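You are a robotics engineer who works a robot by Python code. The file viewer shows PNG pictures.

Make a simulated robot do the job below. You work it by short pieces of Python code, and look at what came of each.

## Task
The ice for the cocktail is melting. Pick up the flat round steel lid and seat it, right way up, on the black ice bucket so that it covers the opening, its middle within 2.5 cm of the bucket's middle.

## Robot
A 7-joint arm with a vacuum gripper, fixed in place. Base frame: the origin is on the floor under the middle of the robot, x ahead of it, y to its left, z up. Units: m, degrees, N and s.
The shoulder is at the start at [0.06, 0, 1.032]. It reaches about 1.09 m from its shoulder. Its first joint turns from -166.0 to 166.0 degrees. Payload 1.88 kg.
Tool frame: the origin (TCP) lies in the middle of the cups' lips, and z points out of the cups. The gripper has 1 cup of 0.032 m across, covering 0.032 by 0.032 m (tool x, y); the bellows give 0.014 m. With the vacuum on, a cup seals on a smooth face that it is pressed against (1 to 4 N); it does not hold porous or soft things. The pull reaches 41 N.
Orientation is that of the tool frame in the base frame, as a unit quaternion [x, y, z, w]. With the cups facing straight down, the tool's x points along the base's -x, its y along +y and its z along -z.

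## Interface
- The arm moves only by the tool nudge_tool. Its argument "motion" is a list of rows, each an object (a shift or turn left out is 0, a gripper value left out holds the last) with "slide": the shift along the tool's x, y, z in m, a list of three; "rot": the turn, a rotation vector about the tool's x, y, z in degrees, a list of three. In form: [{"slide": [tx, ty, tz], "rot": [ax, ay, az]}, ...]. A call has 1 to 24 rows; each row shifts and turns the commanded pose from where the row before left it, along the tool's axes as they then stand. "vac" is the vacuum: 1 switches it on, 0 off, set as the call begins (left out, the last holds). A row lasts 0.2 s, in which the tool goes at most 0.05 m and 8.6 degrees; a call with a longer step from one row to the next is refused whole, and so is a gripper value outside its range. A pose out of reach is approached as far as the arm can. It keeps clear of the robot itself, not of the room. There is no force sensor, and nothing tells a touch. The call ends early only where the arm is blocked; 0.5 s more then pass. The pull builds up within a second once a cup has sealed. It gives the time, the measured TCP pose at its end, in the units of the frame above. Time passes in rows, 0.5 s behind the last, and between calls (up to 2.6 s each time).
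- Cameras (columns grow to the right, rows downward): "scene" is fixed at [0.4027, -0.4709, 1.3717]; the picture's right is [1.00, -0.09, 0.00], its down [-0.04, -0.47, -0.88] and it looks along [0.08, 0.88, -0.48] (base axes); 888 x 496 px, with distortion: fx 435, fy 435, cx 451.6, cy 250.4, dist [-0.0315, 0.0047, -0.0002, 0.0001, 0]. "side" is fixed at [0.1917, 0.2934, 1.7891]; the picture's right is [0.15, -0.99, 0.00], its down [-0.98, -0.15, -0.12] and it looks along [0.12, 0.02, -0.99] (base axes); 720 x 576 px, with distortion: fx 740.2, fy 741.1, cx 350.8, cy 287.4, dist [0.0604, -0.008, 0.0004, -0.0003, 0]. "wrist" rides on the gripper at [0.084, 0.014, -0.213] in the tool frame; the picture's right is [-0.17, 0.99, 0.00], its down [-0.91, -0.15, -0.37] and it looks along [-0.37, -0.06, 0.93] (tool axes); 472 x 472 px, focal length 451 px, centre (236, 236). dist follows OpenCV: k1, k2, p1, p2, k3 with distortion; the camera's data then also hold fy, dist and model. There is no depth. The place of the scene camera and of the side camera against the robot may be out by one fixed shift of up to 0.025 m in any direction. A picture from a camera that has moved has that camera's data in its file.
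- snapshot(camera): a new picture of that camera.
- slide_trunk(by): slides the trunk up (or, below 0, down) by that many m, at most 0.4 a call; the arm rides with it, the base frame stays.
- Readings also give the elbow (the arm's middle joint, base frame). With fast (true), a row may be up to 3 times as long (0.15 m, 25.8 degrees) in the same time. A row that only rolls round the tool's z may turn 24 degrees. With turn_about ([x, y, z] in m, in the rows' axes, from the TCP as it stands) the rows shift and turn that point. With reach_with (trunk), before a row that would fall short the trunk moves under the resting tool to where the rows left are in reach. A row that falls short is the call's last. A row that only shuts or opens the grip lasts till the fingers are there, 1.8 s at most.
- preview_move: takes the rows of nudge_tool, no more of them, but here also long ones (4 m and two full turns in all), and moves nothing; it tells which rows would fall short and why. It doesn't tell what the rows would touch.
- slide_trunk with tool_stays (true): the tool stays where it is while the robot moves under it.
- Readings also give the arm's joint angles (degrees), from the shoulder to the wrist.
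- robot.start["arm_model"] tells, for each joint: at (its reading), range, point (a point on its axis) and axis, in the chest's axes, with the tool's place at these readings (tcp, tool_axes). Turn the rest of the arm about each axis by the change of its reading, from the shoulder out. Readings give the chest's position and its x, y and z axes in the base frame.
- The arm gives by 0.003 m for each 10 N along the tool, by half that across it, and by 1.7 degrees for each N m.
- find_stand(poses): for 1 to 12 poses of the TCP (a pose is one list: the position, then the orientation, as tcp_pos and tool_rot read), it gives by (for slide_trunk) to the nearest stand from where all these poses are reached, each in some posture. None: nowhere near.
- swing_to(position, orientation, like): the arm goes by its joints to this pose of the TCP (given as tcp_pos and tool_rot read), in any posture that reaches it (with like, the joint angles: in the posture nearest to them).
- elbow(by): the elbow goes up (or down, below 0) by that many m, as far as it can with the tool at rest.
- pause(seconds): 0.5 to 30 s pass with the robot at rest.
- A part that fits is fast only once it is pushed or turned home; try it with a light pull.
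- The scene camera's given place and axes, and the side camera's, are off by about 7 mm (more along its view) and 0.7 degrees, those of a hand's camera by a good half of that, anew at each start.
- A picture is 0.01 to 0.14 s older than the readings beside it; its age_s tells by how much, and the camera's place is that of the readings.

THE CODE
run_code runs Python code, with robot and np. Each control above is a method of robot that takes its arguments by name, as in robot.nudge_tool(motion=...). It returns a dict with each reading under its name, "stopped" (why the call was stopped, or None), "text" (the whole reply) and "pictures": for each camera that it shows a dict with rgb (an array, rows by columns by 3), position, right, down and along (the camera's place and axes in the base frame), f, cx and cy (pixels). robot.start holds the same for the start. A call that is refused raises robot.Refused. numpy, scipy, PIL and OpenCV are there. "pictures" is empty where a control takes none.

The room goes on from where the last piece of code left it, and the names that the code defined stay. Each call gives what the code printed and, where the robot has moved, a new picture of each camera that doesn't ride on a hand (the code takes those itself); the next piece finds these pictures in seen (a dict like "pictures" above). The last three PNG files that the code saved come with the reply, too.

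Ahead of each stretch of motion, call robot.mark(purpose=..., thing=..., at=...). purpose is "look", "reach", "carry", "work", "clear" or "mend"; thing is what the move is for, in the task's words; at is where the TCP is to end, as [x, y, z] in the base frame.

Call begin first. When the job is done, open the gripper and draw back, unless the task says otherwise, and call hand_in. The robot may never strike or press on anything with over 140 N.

Request:
begin()

```text
The code runs in /workdir/runs/start0.
t: 0.0
tcp_pos: [0.4626, 0.1178, 1.2045]
tool_rot: [0.0, 1.0, 0.0, 0.0]
joint angles: [-16.3, 6.1, -11.1, 88.8, -40.0, 118.4, -23.6]
elbow: [0.1014, 0.0103, 1.4307]
trunk travel left (down, up): [-0.475, 0.115]
chest position: [0.0005, 0.0009, 1.0318]
chest axes: [[1.0, 0.0, -0.0002], [0.0, 1.0, -0.0005], [0.0002, 0.0005, 1.0]]
at 0 s; pictures: scene, side
```

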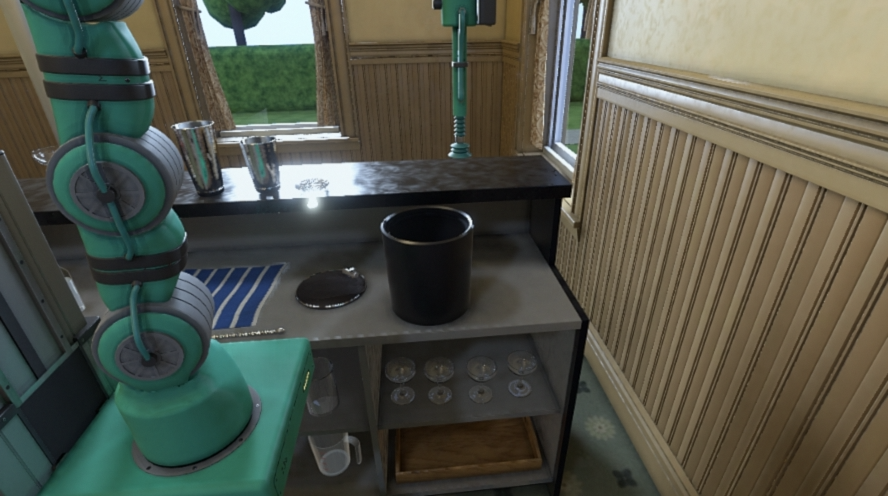

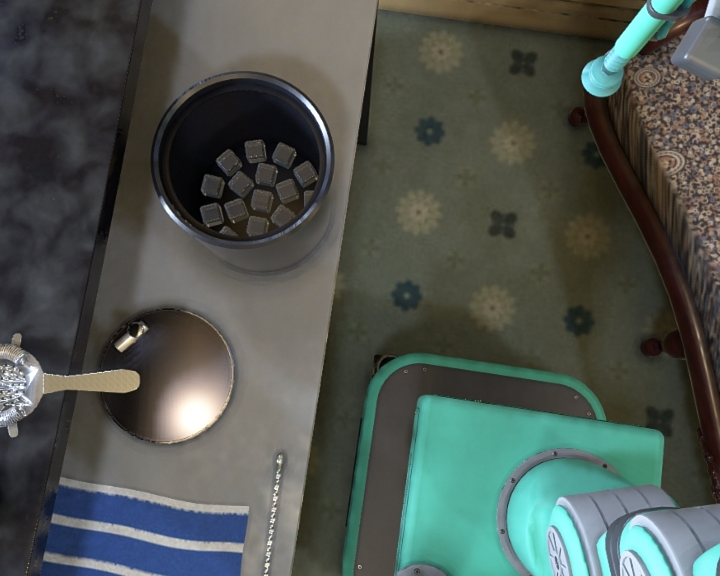

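```python
from PIL import Image
import cv2, json
print({k:(v if k not in('pictures',) else None) for k,v in robot.start.items()})
P=robot.start['pictures']
for k,v in P.items():
    print(k,{a:b for a,b in v.items() if a!='rgb'})
def crop(rgb,box,s,name):
    im=Image.fromarray(rgb).crop(box); im=im.resize((im.width*s,im.height*s),Image.BICUBIC); im.save(name)
crop(P['side']['rgb'],(0,280,280,480),4,'a.png')
crop(P['scene']['rgb'],(270,160,500,340),5,'b.png')
crop(P['side']['rgb'],(130,50,360,290),4,'c.png')
```

```text
{'stopped': None, 'text': 't: 0.0\ntcp_pos: [0.4626, 0.1178, 1.2045]\ntool_rot: [0.0, 1.0, 0.0, 0.0]\njoint angles: [-16.3, 6.1, -11.1, 88.8, -40.0, 118.4, -23.6]\nelbow: [0.1014, 0.0103, 1.4307]\ntrunk travel left (down, up): [-0.475, 0.115]\nchest position: [0.0005, 0.0009, 1.0318]\nchest axes: [[1.0, 0.0, -0.0002], [0.0, 1.0, -0.0005], [0.0002, 0.0005, 1.0]]', 't': 0.0, 'tcp_pos': [0.4626, 0.1178, 1.2045], 'tool_rot': [0.0, 1.0, 0.0, 0.0], 'joint angles': [-16.3, 6.1, -11.1, 88.8, -40.0, 118.4, -23.6], 'elbow': [0.1014, 0.0103, 1.4307], 'trunk travel left (down, up)': [-0.475, 0.115], 'chest position': [0.0005, 0.0009, 1.0318], 'chest axes': [[1.0, 0.0, -0.0002], [0.0, 1.0, -0.0005], [0.0002, 0.0005, 1.0]], 'pictures': None, 'arm_model': {'at': [-16.31, 6.15, -11.11, 88.8, -39.96, 118.42, -23.65], 'range': [[-164.0, 164.0], [-84.0, 118.0], [-26.0, 95.0], [2.0, 147.0], [-164.0, 164.0], [-164.0, 164.0], [-172.0, 172.0]], 'point': [[0.0598, -0.0005, -0.1724], [0.0598, -0.0006, 0.0006], [0.0801, 0.0053, 0.1977], [0.1014, 0.0114, 0.3987], [0.2141, 0.0444, 0.4511], [0.4623, 0.117, 0.4791], [0.4624, 0.1171, 0.4091]], 'axis': [[0.0002, 0.0005, -1.0], [-0.2808, 0.9598, 0.0005], [-0.2808, 0.9598, 0.0005], [-0.2808, 0.9598, 0.0005], [0.9542, 0.2791, 0.1076], [0.3483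, 0.7936, -0.4988], [0.0006, 0.0014, -1.0]], 'slides': [False, False, False, False, False, False, False], 'tcp': [0.4625, 0.1174, 0.1731], 'tool_axes': [[-1.0, 0.0008, -0.0006], [0.0008, 1.0, 0.0014], [0.0006, 0.0014, -1.0]]}}
scene {'position': array([ 0.4027, -0.4709,  1.3717]), 'right': array([ 0.9958, -0.092 ,  0.    ]), 'down': array([-0.0437, -0.4731, -0.8799]), 'along': array([ 0.0809,  0.8762, -0.4751]), 'f': 435.0, 'cx': 451.6, 'cy': 250.4, 'fy': 435.0, 'dist': array([-0.0315,  0.0047, -0.0002,  0.0001,  0.    ]), 'model': 'radial', 'age_s': 0.022}
wrist {'position': array([0.3788, 0.1332, 1.4162]), 'right': array([ 1.689e-01,  9.856e-01, -1.000e-04]), 'down': array([ 0.9135, -0.1565,  0.3756]), 'along': array([ 0.3701, -0.0635, -0.9268]), 'f': 451.3, 'cx': 236.0, 'cy': 236.0, 'age_s': 0.025}
side {'position': array([0.1917, 0.2934, 1.7891]), 'right': array([ 0.1486, -0.9889,  0.    ]), 'down': array([-0.9813, -0.1475, -0.124 ]), 'along': array([ 0.1226,  0.0184, -0.9923]), 'f': 740.2, 'cx': 350.8, 'cy': 287.4, 'fy': 741.1, 'dist': array([ 0.0604, -0.008 ,  0.0004, -0.0003,  0.    ]), 'model': 'radial', 'age_s': 0.036}
at 0 s; pictures: a.png, b.png, c.png
```

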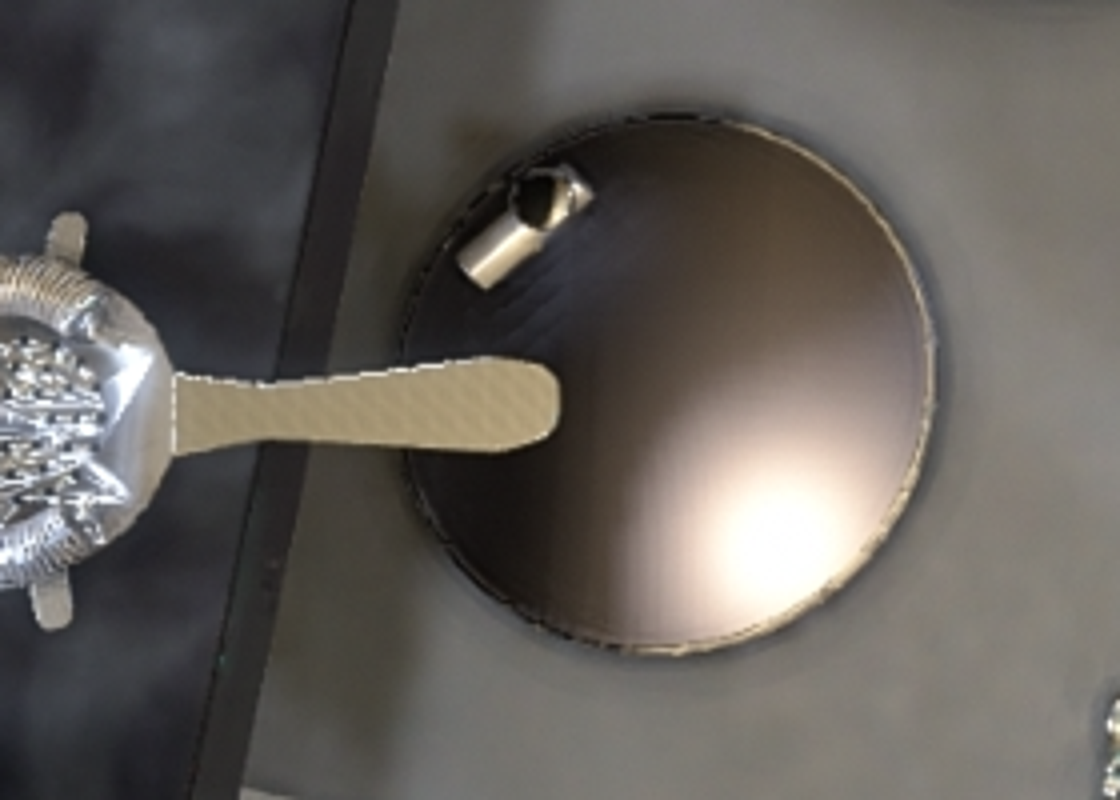

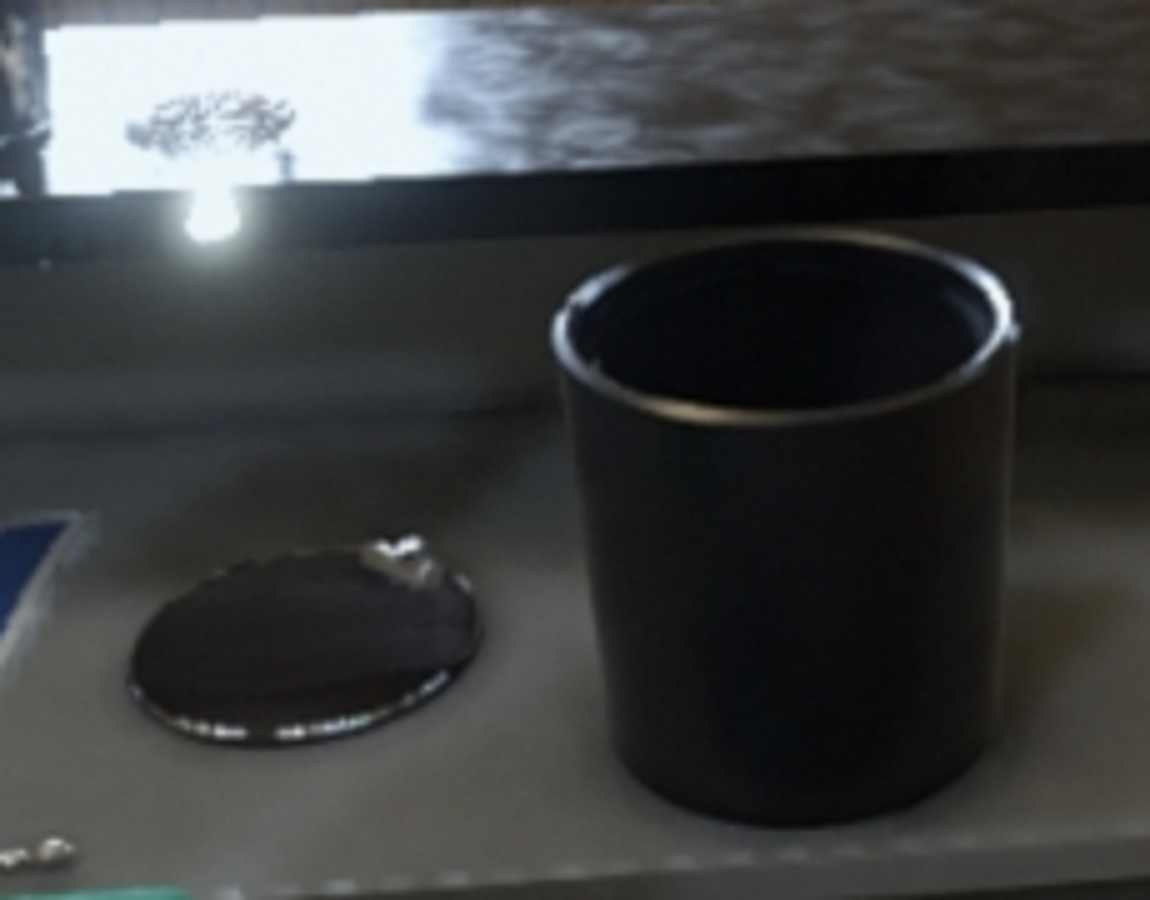

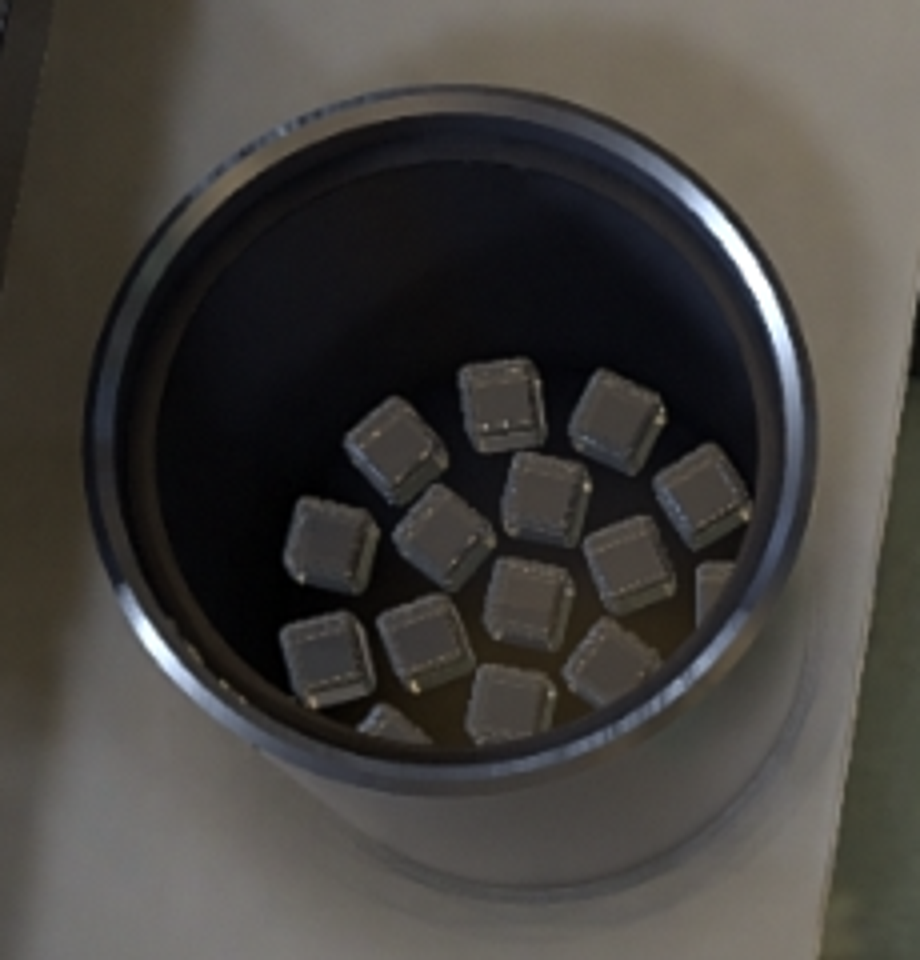

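```python
Image.fromarray(P['wrist']['rgb']).resize((944,944),Image.BICUBIC).save('a.png')
def K(c): return np.array([[c['f'],0,c['cx']],[0,c.get('fy',c['f']),c['cy']],[0,0,1.]])
def Rm(c): return np.array([c['right'],c['down'],c['along']],float)
def ray(c,uv):
    uv=np.array(uv,float).reshape(-1,1,2)
    n=cv2.undistortPoints(uv,K(c),np.array(c.get('dist',np.zeros(5)),float)).reshape(-1,2)
    d=np.c_[n,np.ones(len(n))]@Rm(c)
    return d/np.linalg.norm(d,axis=1,keepdims=True)
def proj(c,X):
    X=np.array(X,float).reshape(-1,3)
    Xc=(X-np.array(c['position']))@Rm(c).T
    uv,_=cv2.projectPoints(Xc,np.zeros(3),np.zeros(3),K(c),np.array(c.get('dist',np.zeros(5)),float))
    return uv.reshape(-1,2)
def onz(c,uv,z):
    d=ray(c,uv); p=np.array(c['position'])
    return p+d*((z-p[2])/d[:,2])[:,None]
def tri(obs):
    A=np.zeros((3,3));b=np.zeros(3)
    for c,uv in obs:
        d=ray(c,uv)[0]; M=np.eye(3)-np.outer(d,d); A+=M;b+=M@np.array(c['position'])
    X=np.linalg.solve(A,b)
    return X,[ (proj(c,X)[0]-uv).round(1) for c,uv in obs]
S,C=P['side'],P['scene']
print('tcp',proj(S,[.4626,.1178,1.2045]),proj(C,[.4626,.1178,1.2045]))
print('lid',tri([(S,(167,376)),(C,(331,288))]))
print('bucket',tri([(S,(243,159)),(C,(427,225))]))
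print('knob',tri([(S,(134,330)),(C,(350,270))]))
print('spoon end',tri([(S,(280,458)),(C,(282,330))]))
print('strainer tip',tri([(S,(139,381)),(C,(312.5,207))]))
crop(S['rgb'],(560,0,720,120),6,'b.png')
crop(C['rgb'],(420,0,520,170),6,'c.png')
```

```text
tcp [[613.20004545  81.77181508]] [[455.57446357 153.39602999]]
lid (array([0.16148968, 0.55607696, 0.71332194]), [array([-0.1, -2. ]), array([-1.1,  0.2])])
bucket (array([0.42960109, 0.45775815, 0.93855395]), [array([ 0. , -0.7]), array([-0.4,  0.1])])
knob (array([0.21475617, 0.60608622, 0.73932465]), [array([0.1, 1. ]), array([ 0.5, -0.1])])
spoon end (array([0.07251294, 0.37719653, 0.71640611]), [array([-0.3, -2.4]), array([-1.6,  0.2])])
strainer tip (array([0.1576231 , 0.52260043, 0.96815776]), [array([-0. , -0.7]), array([-0.4,  0. ])])
at 0 s; pictures: a.png, b.png, c.png
```

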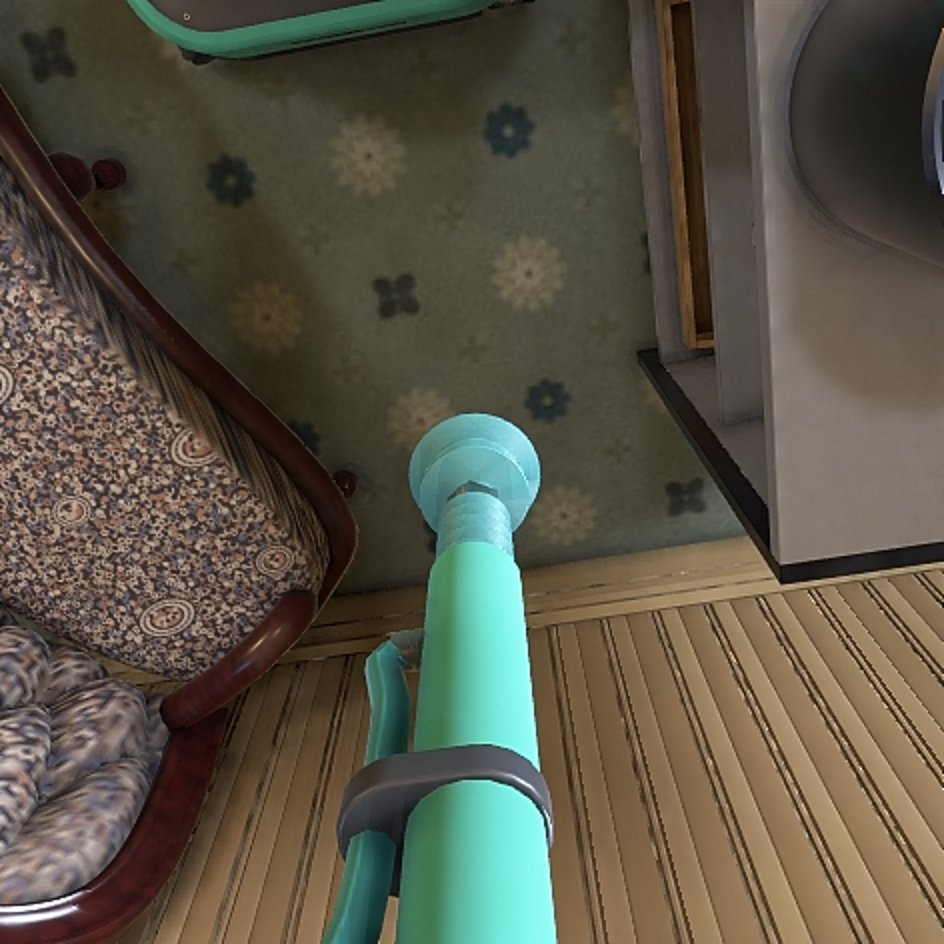

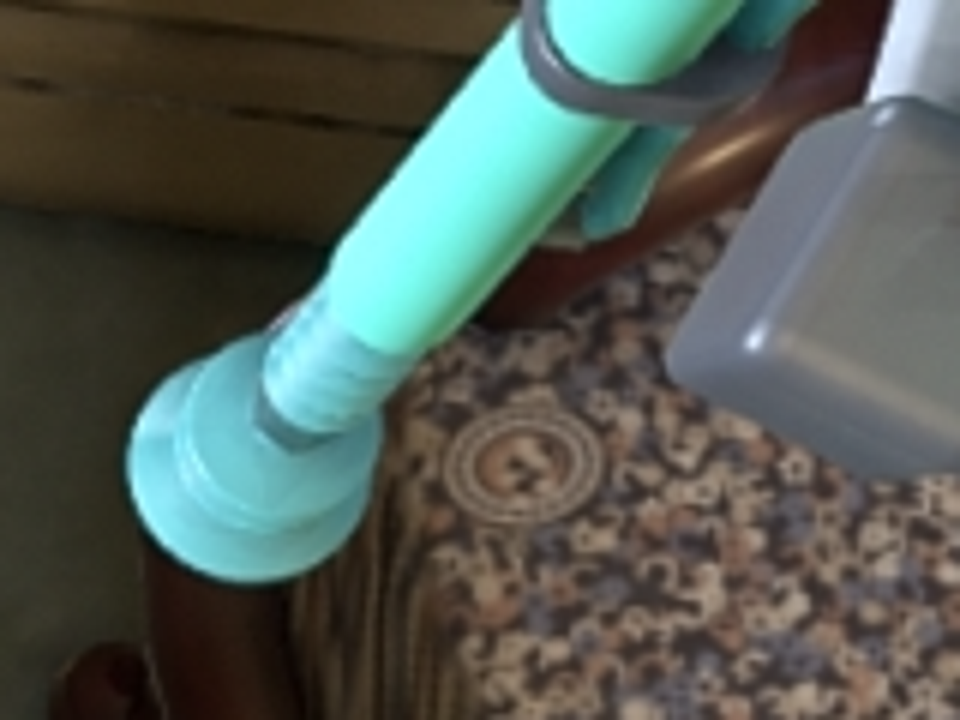

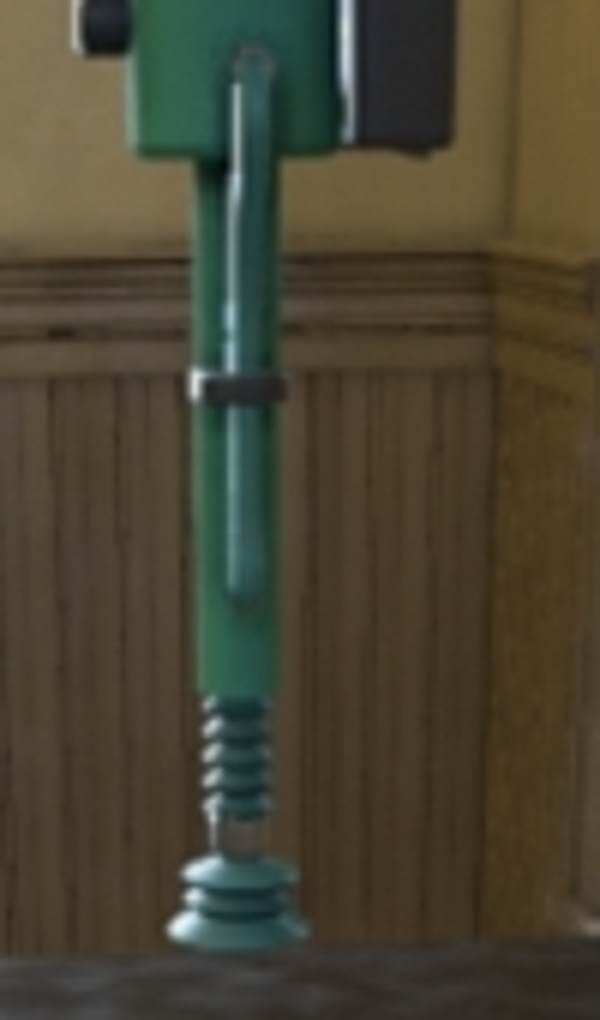

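```python
from scipy.optimize import least_squares
from scipy.ndimage import map_coordinates
X,r=tri([(S,(601,78.3)),(C,(459.7,155))]); print('tcp seen',X,r, 'offset',np.array([.4626,.1178,1.2045])-X)
def a2(p,box,s): return np.array(p,float)/s+np.array(box)-0.5
lidS=a2([(680,110),(790,140),(880,215),(935,340),(925,460),(860,570),(770,632),(660,657),(540,630),(450,555),(405,460),(402,330),(450,220),(540,150)],(0,280),4)
lidC=a2([(128,675),(150,620),(210,575),(290,552),(470,585),(484,625),(460,675),(400,718),(330,742),(260,748),(190,738),(145,712)],(270,160),5)
bS=a2([(450,85),(600,115),(720,195),(795,310),(819,430),(795,570),(700,705),(580,775),(450,796),(300,765),(170,680),(100,560),(83,440),(115,300),(200,185),(320,110)],(130,50),4)
bC=a2([(550,335),(575,290),(640,258),(720,235),(820,227),(920,240),(990,275),(1019,320),(990,365),(920,402),(830,422),(740,426),(650,410),(580,380)],(270,160),5)
def circ(c,r,tx=0,ty=0,n=720):
    t=np.linspace(0,2*np.pi,n,endpoint=False)
    x=r*np.cos(t);y=r*np.sin(t)
    return np.array(c)+np.c_[x,y,tx*x+ty*y]
def fitc(obs,x0,tilt=False):
    def f(p):
        out=[]
        tx,ty=(p[4],p[5]) if tilt else (0,0)
        n=np.array([-tx,-ty,1.]);n/=np.linalg.norm(n)
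        for c,uv in obs:
            d=ray(c,uv);o=np.array(c['position'])
            s=((p[:3]-o)@n)/(d@n); Q=o+d*s[:,None]
            e=Q-p[:3]; Q2=p[:3]+e/np.linalg.norm(e,axis=1,keepdims=True)*p[3]
            cur=proj(c,circ(p[:3],p[3],tx,ty,2000))
            dist=np.linalg.norm(cur[None]-np.array(uv)[:,None],axis=2).min(1)
            out+=list(dist*np.sign(np.linalg.norm(e,axis=1)-p[3]))
        return np.array(out)
    r=least_squares(f,list(x0)+([0,0] if tilt else []),diff_step=None,x_scale=0.01,jac='3-point')
    return r.x.round(4),np.sqrt((r.fun**2).mean()).round(2)
for t in (False,True):
    print('lid',fitc([(S,lidS),(C,lidC)],[.16,.556,.713,.095],t))
    print('bucket',fitc([(S,bS),(C,bC)],[.43,.457,.94,.1],t))
print('bar edge',onz(S,[(141,0),(90,280),(73,360),(62,430),(30,576)],0.96).round(3))
print('strainer',onz(S,[(139,381),(122,369),(122,393),(44,374),(44,393),(17,333),(13,437)],0.968).round(3))
print('counter edge',onz(S,[(378,10),(335,300),(295,576)],0.71).round(3))
print('bar edge scene', onz(C,[(270,200),(400,193),(500,188.5),(570,185)],0.96).round(3))
print('bar edge scene', onz(C,[(270,200),(400,193),(500,188.5),(570,185)],0.95).round(3))
print('counter edge scene', onz(C,[(330,338),(450,331),(580,321)],0.71).round(3))
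crop(C['rgb'],(0,0,444,496),2,'a.png')
```

```text
tcp seen [0.46808015 0.1262121  1.1991272 ] [array([ 0.4, -1.6]), array([-0.9,  0.4])] offset [-0.00548015 -0.0084121   0.0053728 ]
lid (array([0.161 , 0.557 , 0.7133, 0.0967]), np.float64(0.8))
bucket (array([0.4276, 0.4571, 0.9438, 0.1075]), np.float64(0.64))
lid (array([0.161 , 0.5567, 0.714 , 0.0964, 0.0045, 0.0186]), np.float64(0.77))
bucket (array([0.4275, 0.457 , 0.944 , 0.1073, 0.0021, 0.0073]), np.float64(0.62))
bar edge [[ 0.593  0.602  0.96 ]
 [ 0.259  0.599  0.96 ]
 [ 0.169  0.6    0.96 ]
 [ 0.093  0.597  0.96 ]
 [-0.06   0.598  0.96 ]]
strainer [[0.157 0.522 0.968]
 [0.167 0.543 0.968]
 [0.141 0.538 0.968]
 [0.15  0.625 0.968]
 [0.13  0.621 0.968]
 [0.189 0.663 0.968]
 [0.079 0.644 0.968]]
counter edge [[ 0.753  0.336  0.71 ]
 [ 0.303  0.334  0.71 ]
 [-0.085  0.33   0.71 ]]
bar edge scene [[0.036 0.601 0.96 ]
 [0.366 0.618 0.96 ]
 [0.636 0.628 0.96 ]
 [0.835 0.638 0.96 ]]
bar edge scene [[0.027 0.627 0.95 ]
 [0.366 0.645 0.95 ]
 [0.641 0.654 0.95 ]
 [0.845 0.665 0.95 ]]
counter edge scene [[0.193 0.346 0.71 ]
 [0.474 0.347 0.71 ]
 [0.797 0.355 0.71 ]]
at 0 s; pictures: a.png
```

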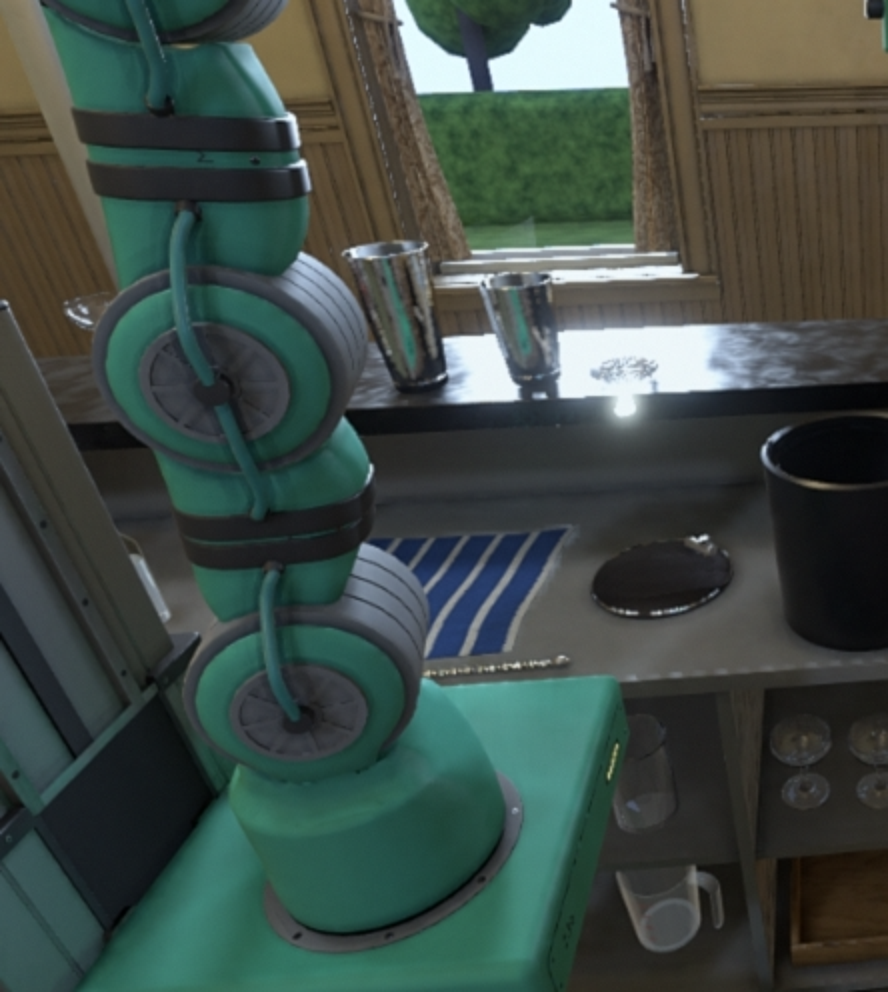

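```python
from scipy.spatial.transform import Rotation as Ro, Slerp
from scipy.interpolate import CubicSpline, PchipInterpolator
R0=Ro.from_quat([0,1,0,0])
def ori(yaw,lean=0,laz=0):
    # lean: the tool's top leans toward azimuth laz
    ax=np.array([-np.sin(np.radians(laz)),np.cos(np.radians(laz)),0])
    return Ro.from_rotvec(ax*np.radians(lean))*Ro.from_euler('z',yaw,degrees=True)*R0
cmd=[np.array([.4626,.1178,1.2045]),R0]
def rows_for(poses,start=None):
    p,R=start or cmd; rows=[]
    for q,Q in poses:
        rows.append({'slide':[float(x) for x in R.inv().apply(np.array(q)-p)],'rot':[float(x) for x in np.degrees((R.inv()*Q).as_rotvec())]})
        p,R=np.array(q),Q
    return rows
def path(wps,n,start=None,ease=0.6):
    st=start or cmd
    ps=np.array([st[0]]+[w[0] for w in wps],float); Rs=Ro.concatenate([st[1]]+[w[1] for w in wps])
    d=np.maximum(np.linalg.norm(np.diff(ps,axis=0),axis=1),[0.3*(Rs[i].inv()*Rs[i+1]).magnitude() for i in range(len(wps))])
    s=np.r_[0,np.cumsum(d)]/d.sum()
    f=PchipInterpolator(s,ps); sl=Slerp(s,Rs)
    u=np.arange(1,n+1)/n; u=np.clip(u-ease*np.sin(2*np.pi*u)/(2*np.pi),0,1)
    return [(f(x),sl(x)) for x in u]
def go(poses,**kw):
    rows=rows_for(poses)
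    print('max step',max(np.linalg.norm(r['slide']) for r in rows).round(4),max(np.linalg.norm(r['rot']) for r in rows).round(2))
    r=robot.nudge_tool(motion=rows,**kw)
    cmd[0],cmd[1]=np.array(poses[-1][0]),poses[-1][1]
    print(r['text']); print('stopped',r['stopped'],'pos err',(np.array(r['tcp_pos'])-cmd[0]).round(4),'rot err',np.degrees((Ro.from_quat(r['tool_rot'])*cmd[1].inv()).as_rotvec()).round(2))
    return r
W1=(np.array([.34,.33,1.09]),ori(55)); W2=(np.array([.20,.43,.86]),ori(95)); G=(np.array([.175,.52,.715]),ori(95,9,-55))
B=(np.array([.43,.43,.95]),ori(95))
print(robot.preview_move(motion=rows_for([W1,W2,G,(np.array([.2,.38,.8]),ori(95)),(np.array([.22,.37,1.0]),ori(95)),(np.array([.43,.43,1.0]),ori(95)),B]))['text'])
print(robot.find_stand(poses=[list(map(float,np.r_[w[0],w[1].as_quat()])) for w in (W1,W2,G,B)])['text'])
```

```text
every row is in reach
by: 0.0
at 0 s; pictures: scene, side
```

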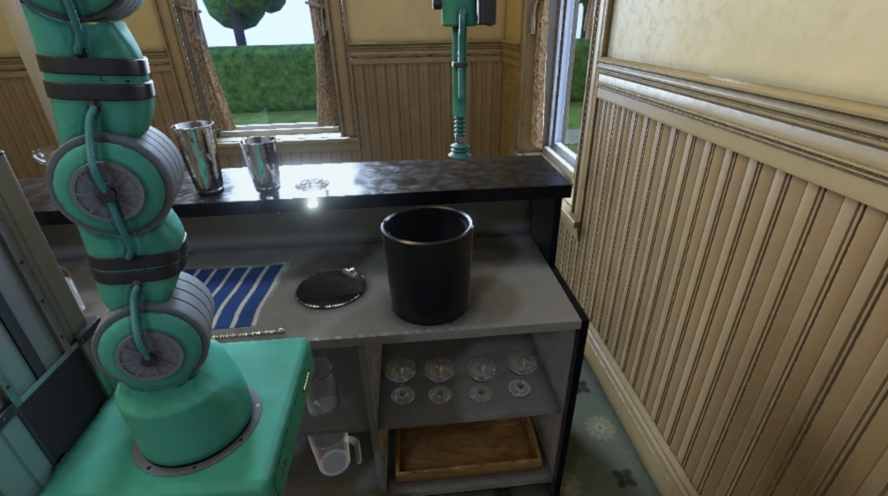

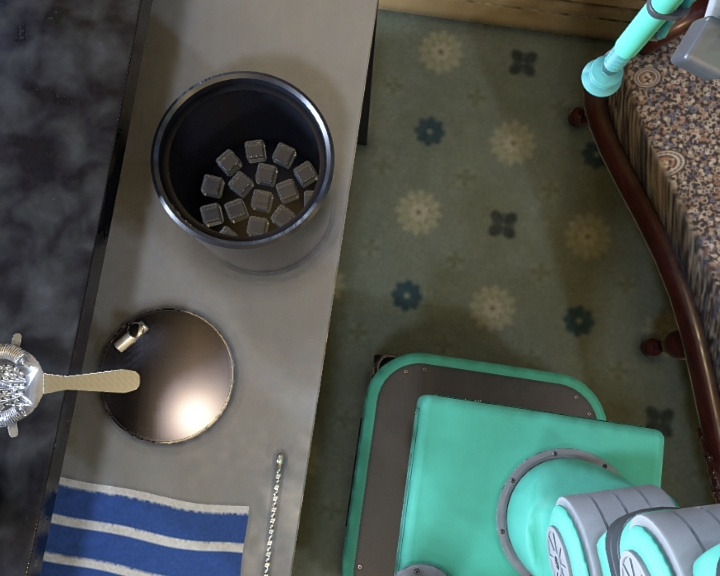

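```python
robot.mark(purpose='reach',thing='flat round steel lid',at=[.20,.43,.86])
r1=go(path([W1],11))
def snap(n):
    return robot.snapshot(camera=n)['pictures'][n]
w1=snap('wrist'); s1=snap('side'); c1=snap('scene')
Image.fromarray(w1['rgb']).resize((944,944),Image.BICUBIC).save('a.png')
print({a:b for a,b in w1.items() if a!='rgb'})
```

```text
max step 0.0391 7.96
t: 3.4
tcp_pos: [0.3396, 0.33, 1.0897]
tool_rot: [-0.461, 0.888, 0.0, -0.002]
joint angles: [-49.6, 3.4, -3.6, 100.8, -28.6, 95.2, -34.0]
elbow: [0.0937, 0.0417, 1.4304]
joints allow a turn about the tool's z of: [200.0, -130.0]
trunk travel left (down, up): [-0.475, 0.115]
chest position: [0.0003, 0.0011, 1.0318]
chest axes: [[1.0, 0.0, 0.0], [0.0, 1.0, -0.0008], [0.0, 0.0008, 1.0]]
stopped None pos err [-0.0004  0.     -0.0003] rot err [-0.11  0.2  -0.13]
{'position': array([0.2812, 0.2715, 1.3035]), 'right': array([-0.7098,  0.7044,  0.0017]), 'down': array([0.6545, 0.6586, 0.3711]), 'along': array([ 0.2602,  0.2646, -0.9286]), 'f': 451.3, 'cx': 236.0, 'cy': 236.0, 'age_s': 0.032}
at 3 s; pictures: scene, side, a.png
```

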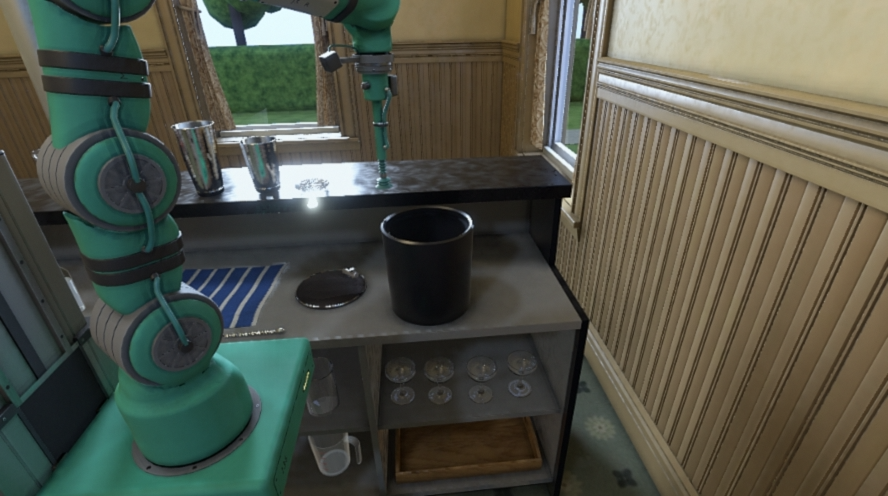

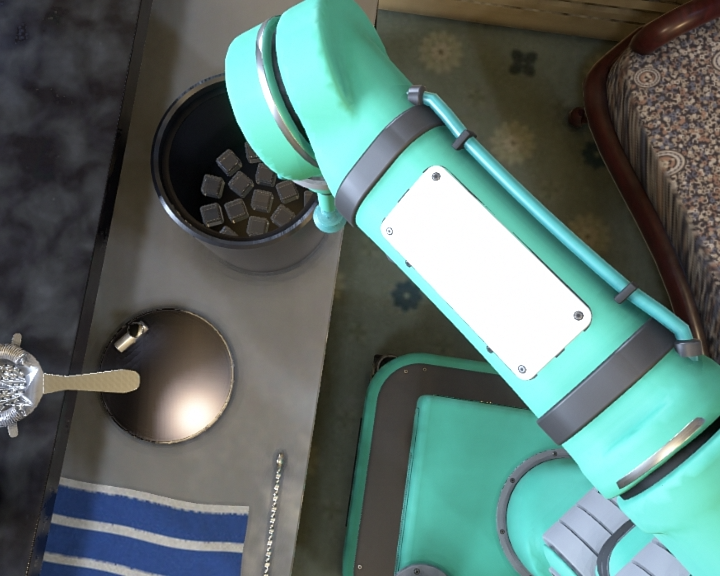

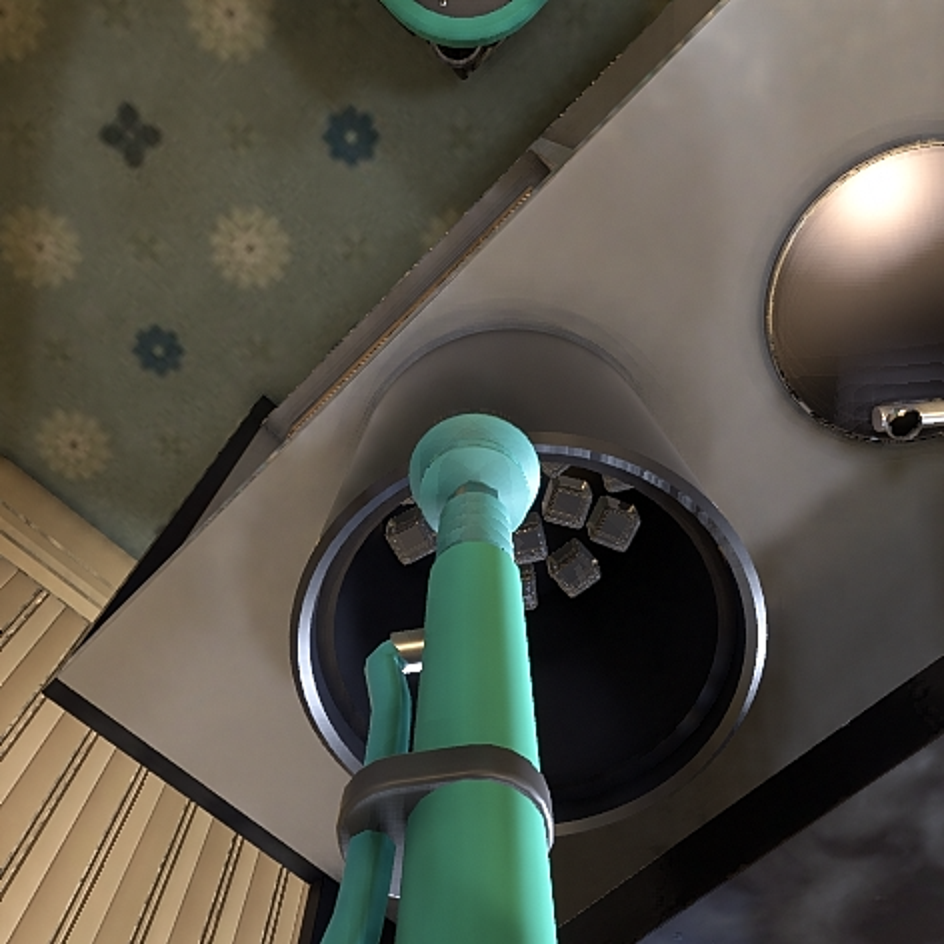

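```python
crop(c1['rgb'],(290,0,430,200),6,'a.png')
crop(s1['rgb'],(200,0,420,250),4,'b.png')
for h in (0,.1,.18,.2,.236,.26,.306,.35): print(h,proj(C,np.array(r1['tcp_pos'])+[.0055,.0084,h-.0054]).round(1),proj(S,np.array(r1['tcp_pos'])+[.0055,.0084,h-.0054]).round(1))
bW=a2([(540,431),(620,447),(690,487),(745,550),(768,630),(755,705),(705,772),(630,820),(560,836),(340,757),(305,708),(290,650),(297,590),(325,530),(370,482)],(0,0),2)
lW=a2([(930,138),(880,152),(830,183),(790,230),(768,290),(768,340),(790,393),(830,428)],(0,0),2)
off=np.array([-.0055,-.0084,.0054])
S2=dict(S,position=S['position']+off);C2=dict(C,position=C['position']+off)
print(fitc([(w1,bW)],[.42,.45,.95,.107]))
print(fitc([(w1,bW),(S2,bS),(C2,bC)],[.42,.45,.95,.107]))
print(fitc([(w1,lW),(S2,lidS),(C2,lidC)],[.16,.55,.715,.096]))
crop(w1['rgb'],(130,200,400,430),4,'c.png')
```

```text
0 [[383.5 184.6]] [[328.4 215.4]]
0.1 [[379.6 132.6]] [[324.8 189. ]]
0.18 [[376.1  86.6]] [[321.  160.9]]
0.2 [[375.2  74.5]] [[319.9 152.5]]
0.236 [[373.5  51.8]] [[317.6 135.6]]
0.26 [[372.4  36.2]] [[315.8 122.9]]
0.306 [[370.1   4.9]] [[311.9  94.5]]
0.35 [[367.8 -26.7]] [[307.3  60.5]]
(array([ 1.4482,  1.7441, -1.5466,  0.8776]), np.float64(1.22))
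(array([0.4228, 0.4502, 0.9528, 0.1072]), np.float64(1.95))
(array([0.1557, 0.5502, 0.7189, 0.0962]), np.float64(1.24))
at 3 s; pictures: a.png, b.png, c.png
```

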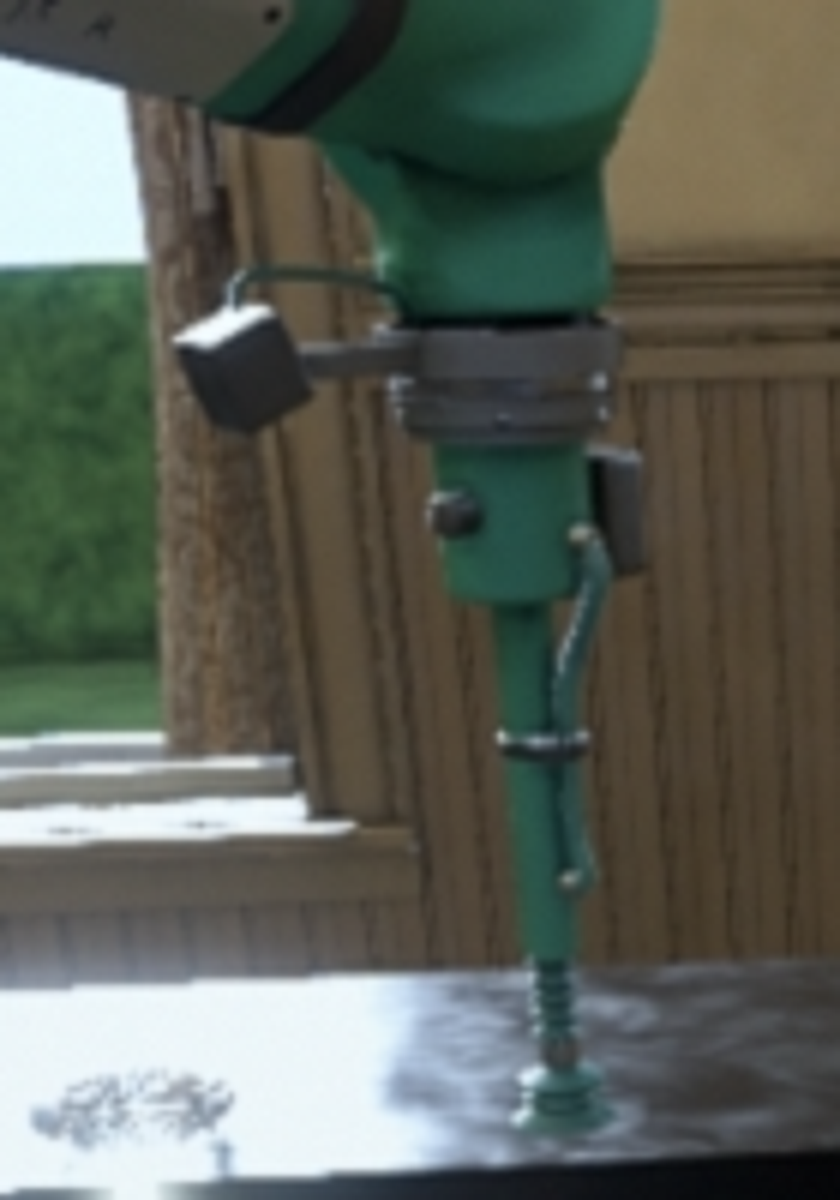

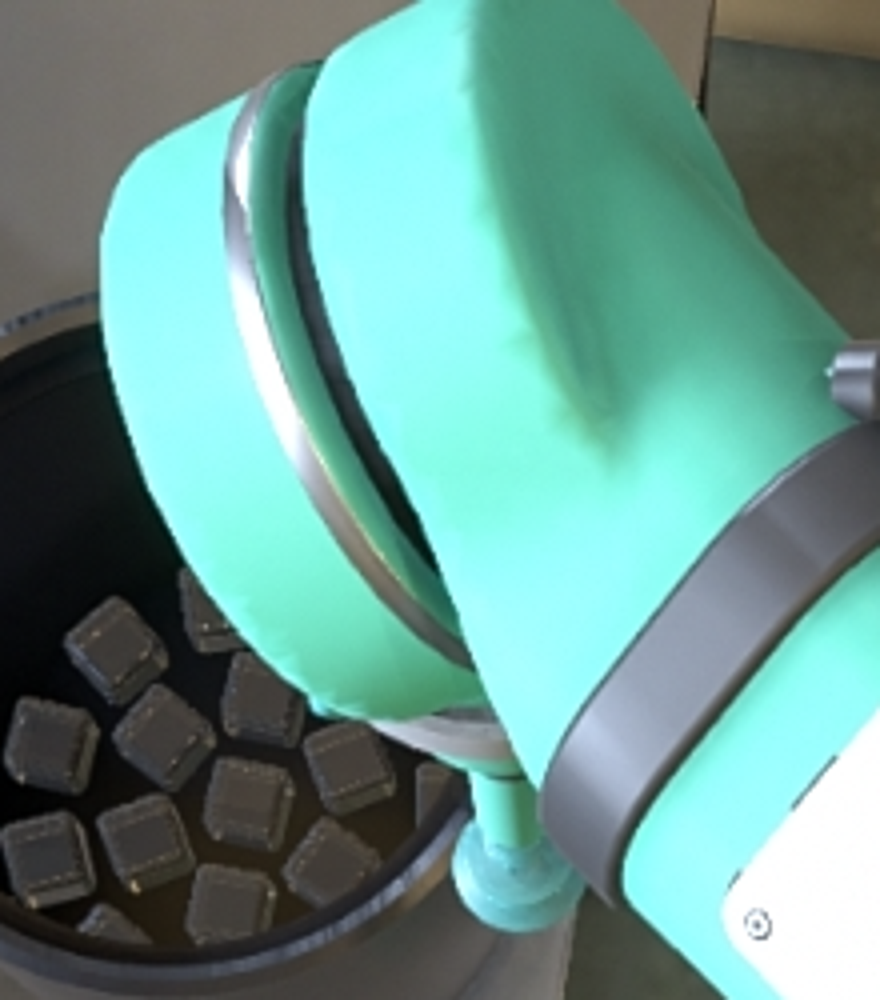

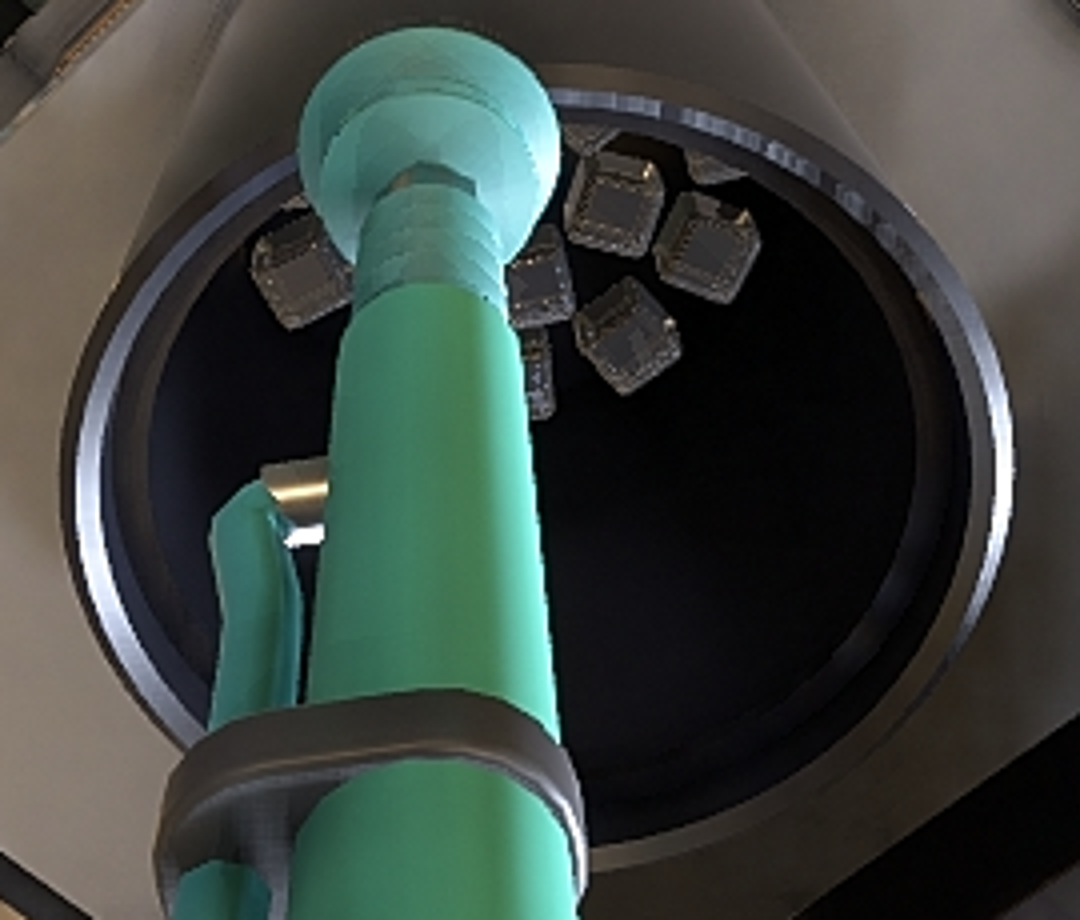

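```python
RG=ori(90,6,-15)
W2=(np.array([.198,.45,.80]),RG)
robot.mark(purpose='reach',thing='flat round steel lid',at=[.198,.45,.80])
r2=go(path([(np.array([.25,.39,.98]),ori(75,3,-15)),W2],13))
w2=snap('wrist'); s2=snap('side'); c2=snap('scene')
Image.fromarray(w2['rgb']).resize((944,944),Image.BICUBIC).save('a.png')
crop(c2['rgb'],(230,80,420,320),5,'b.png')
```

```text
max step 0.0413 5.4
t: 6.4
tcp_pos: [0.1965, 0.4491, 0.801]
tool_rot: [-0.705, 0.707, 0.044, -0.025]
joint angles: [-69.3, 16.3, 14.9, 108.3, -3.8, 48.2, -39.8]
elbow: [0.1276, 0.1788, 1.3685]
joints allow a turn about the tool's z of: [210.0, -130.0]
trunk travel left (down, up): [-0.475, 0.115]
chest position: [0.0004, 0.0023, 1.0317]
chest axes: [[1.0, 0.0, 0.0001], [0.0, 1.0, -0.0011], [-0.0001, 0.0011, 1.0]]
stopped None pos err [-0.0015 -0.0009  0.001 ] rot err [-0.02 -0.2  -0.16]
at 6 s; pictures: scene, side, a.png, b.png
```

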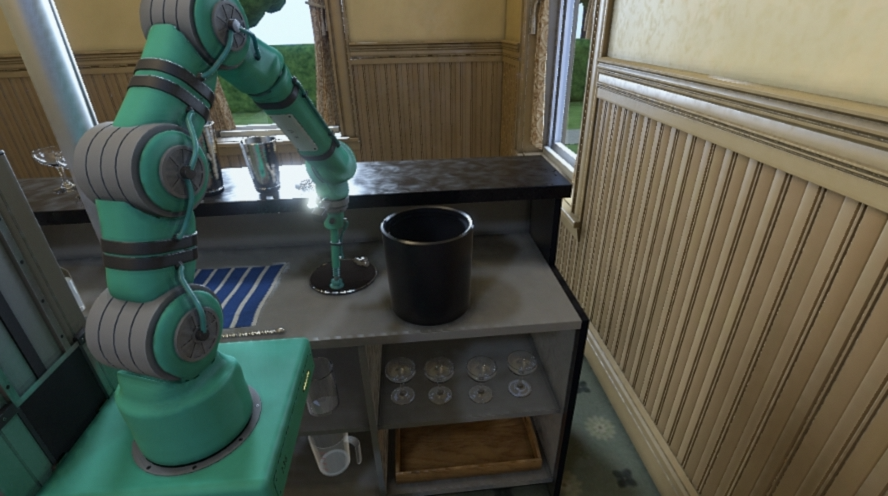

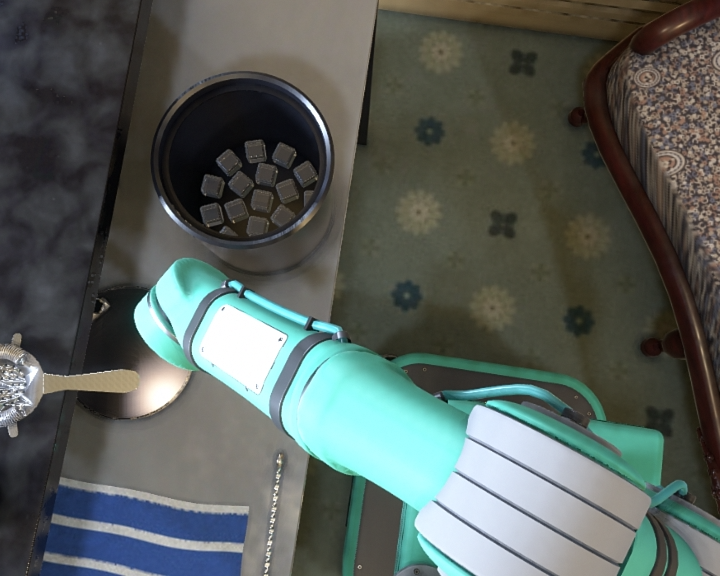

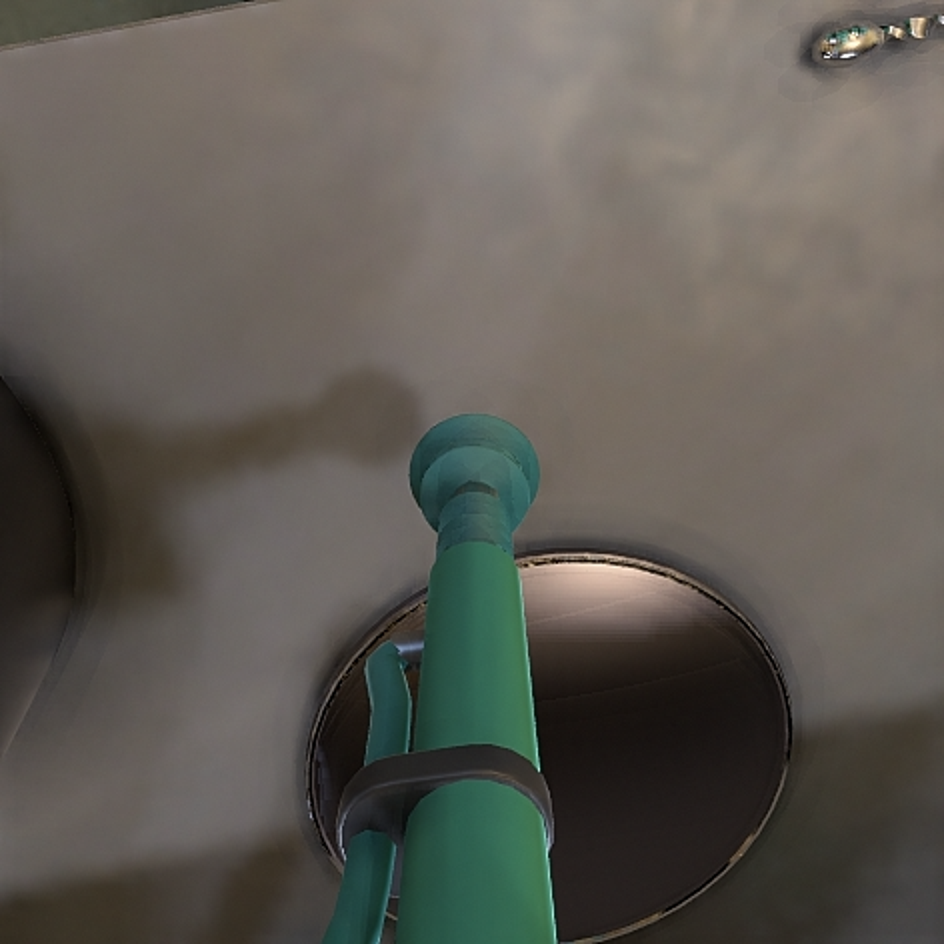

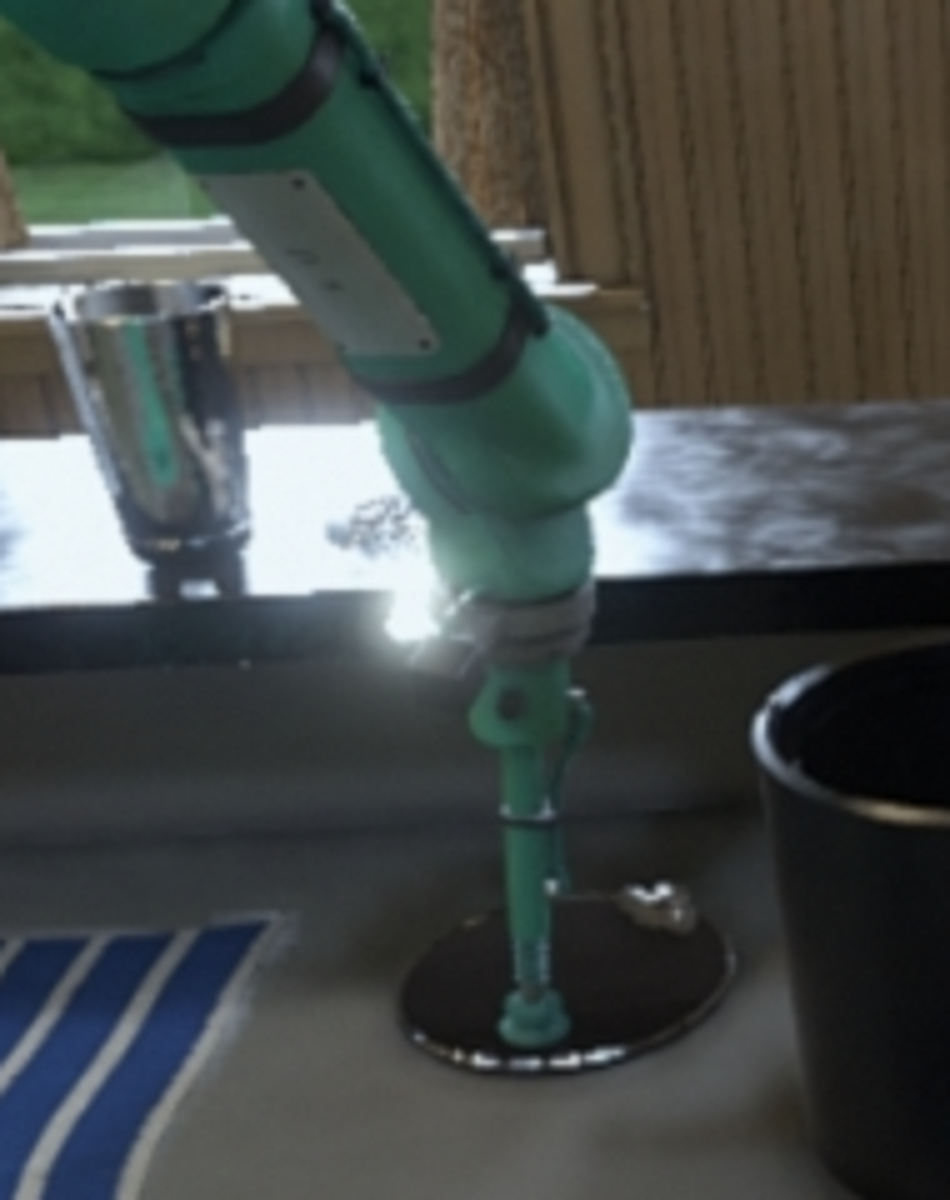

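```python
w2b=snap('wrist'); s2b=snap('side'); c2b=snap('scene')
print(np.abs(w2b['rgb'].astype(int)-w2['rgb']).mean(), np.abs(w2b['rgb'].astype(int)-w2['rgb']).max())
print({a:b for a,b in w2b.items() if a!='rgb'})
crop(w2b['rgb'],(140,260,410,472),4,'a.png')
crop(s2b['rgb'],(0,240,260,440),4,'b.png')
crop(c2b['rgb'],(295,240,395,310),10,'c.png')
```

```text
13.430735600402183 34
{'position': array([0.2016, 0.3601, 1.0128]), 'right': array([-0.9809,  0.1664,  0.101 ]), 'down': array([0.1926, 0.9042, 0.3813]), 'along': array([-0.0279,  0.3934, -0.9189]), 'f': 451.3, 'cx': 236.0, 'cy': 236.0, 'age_s': 0.034}
at 6 s; pictures: a.png, b.png, c.png
```

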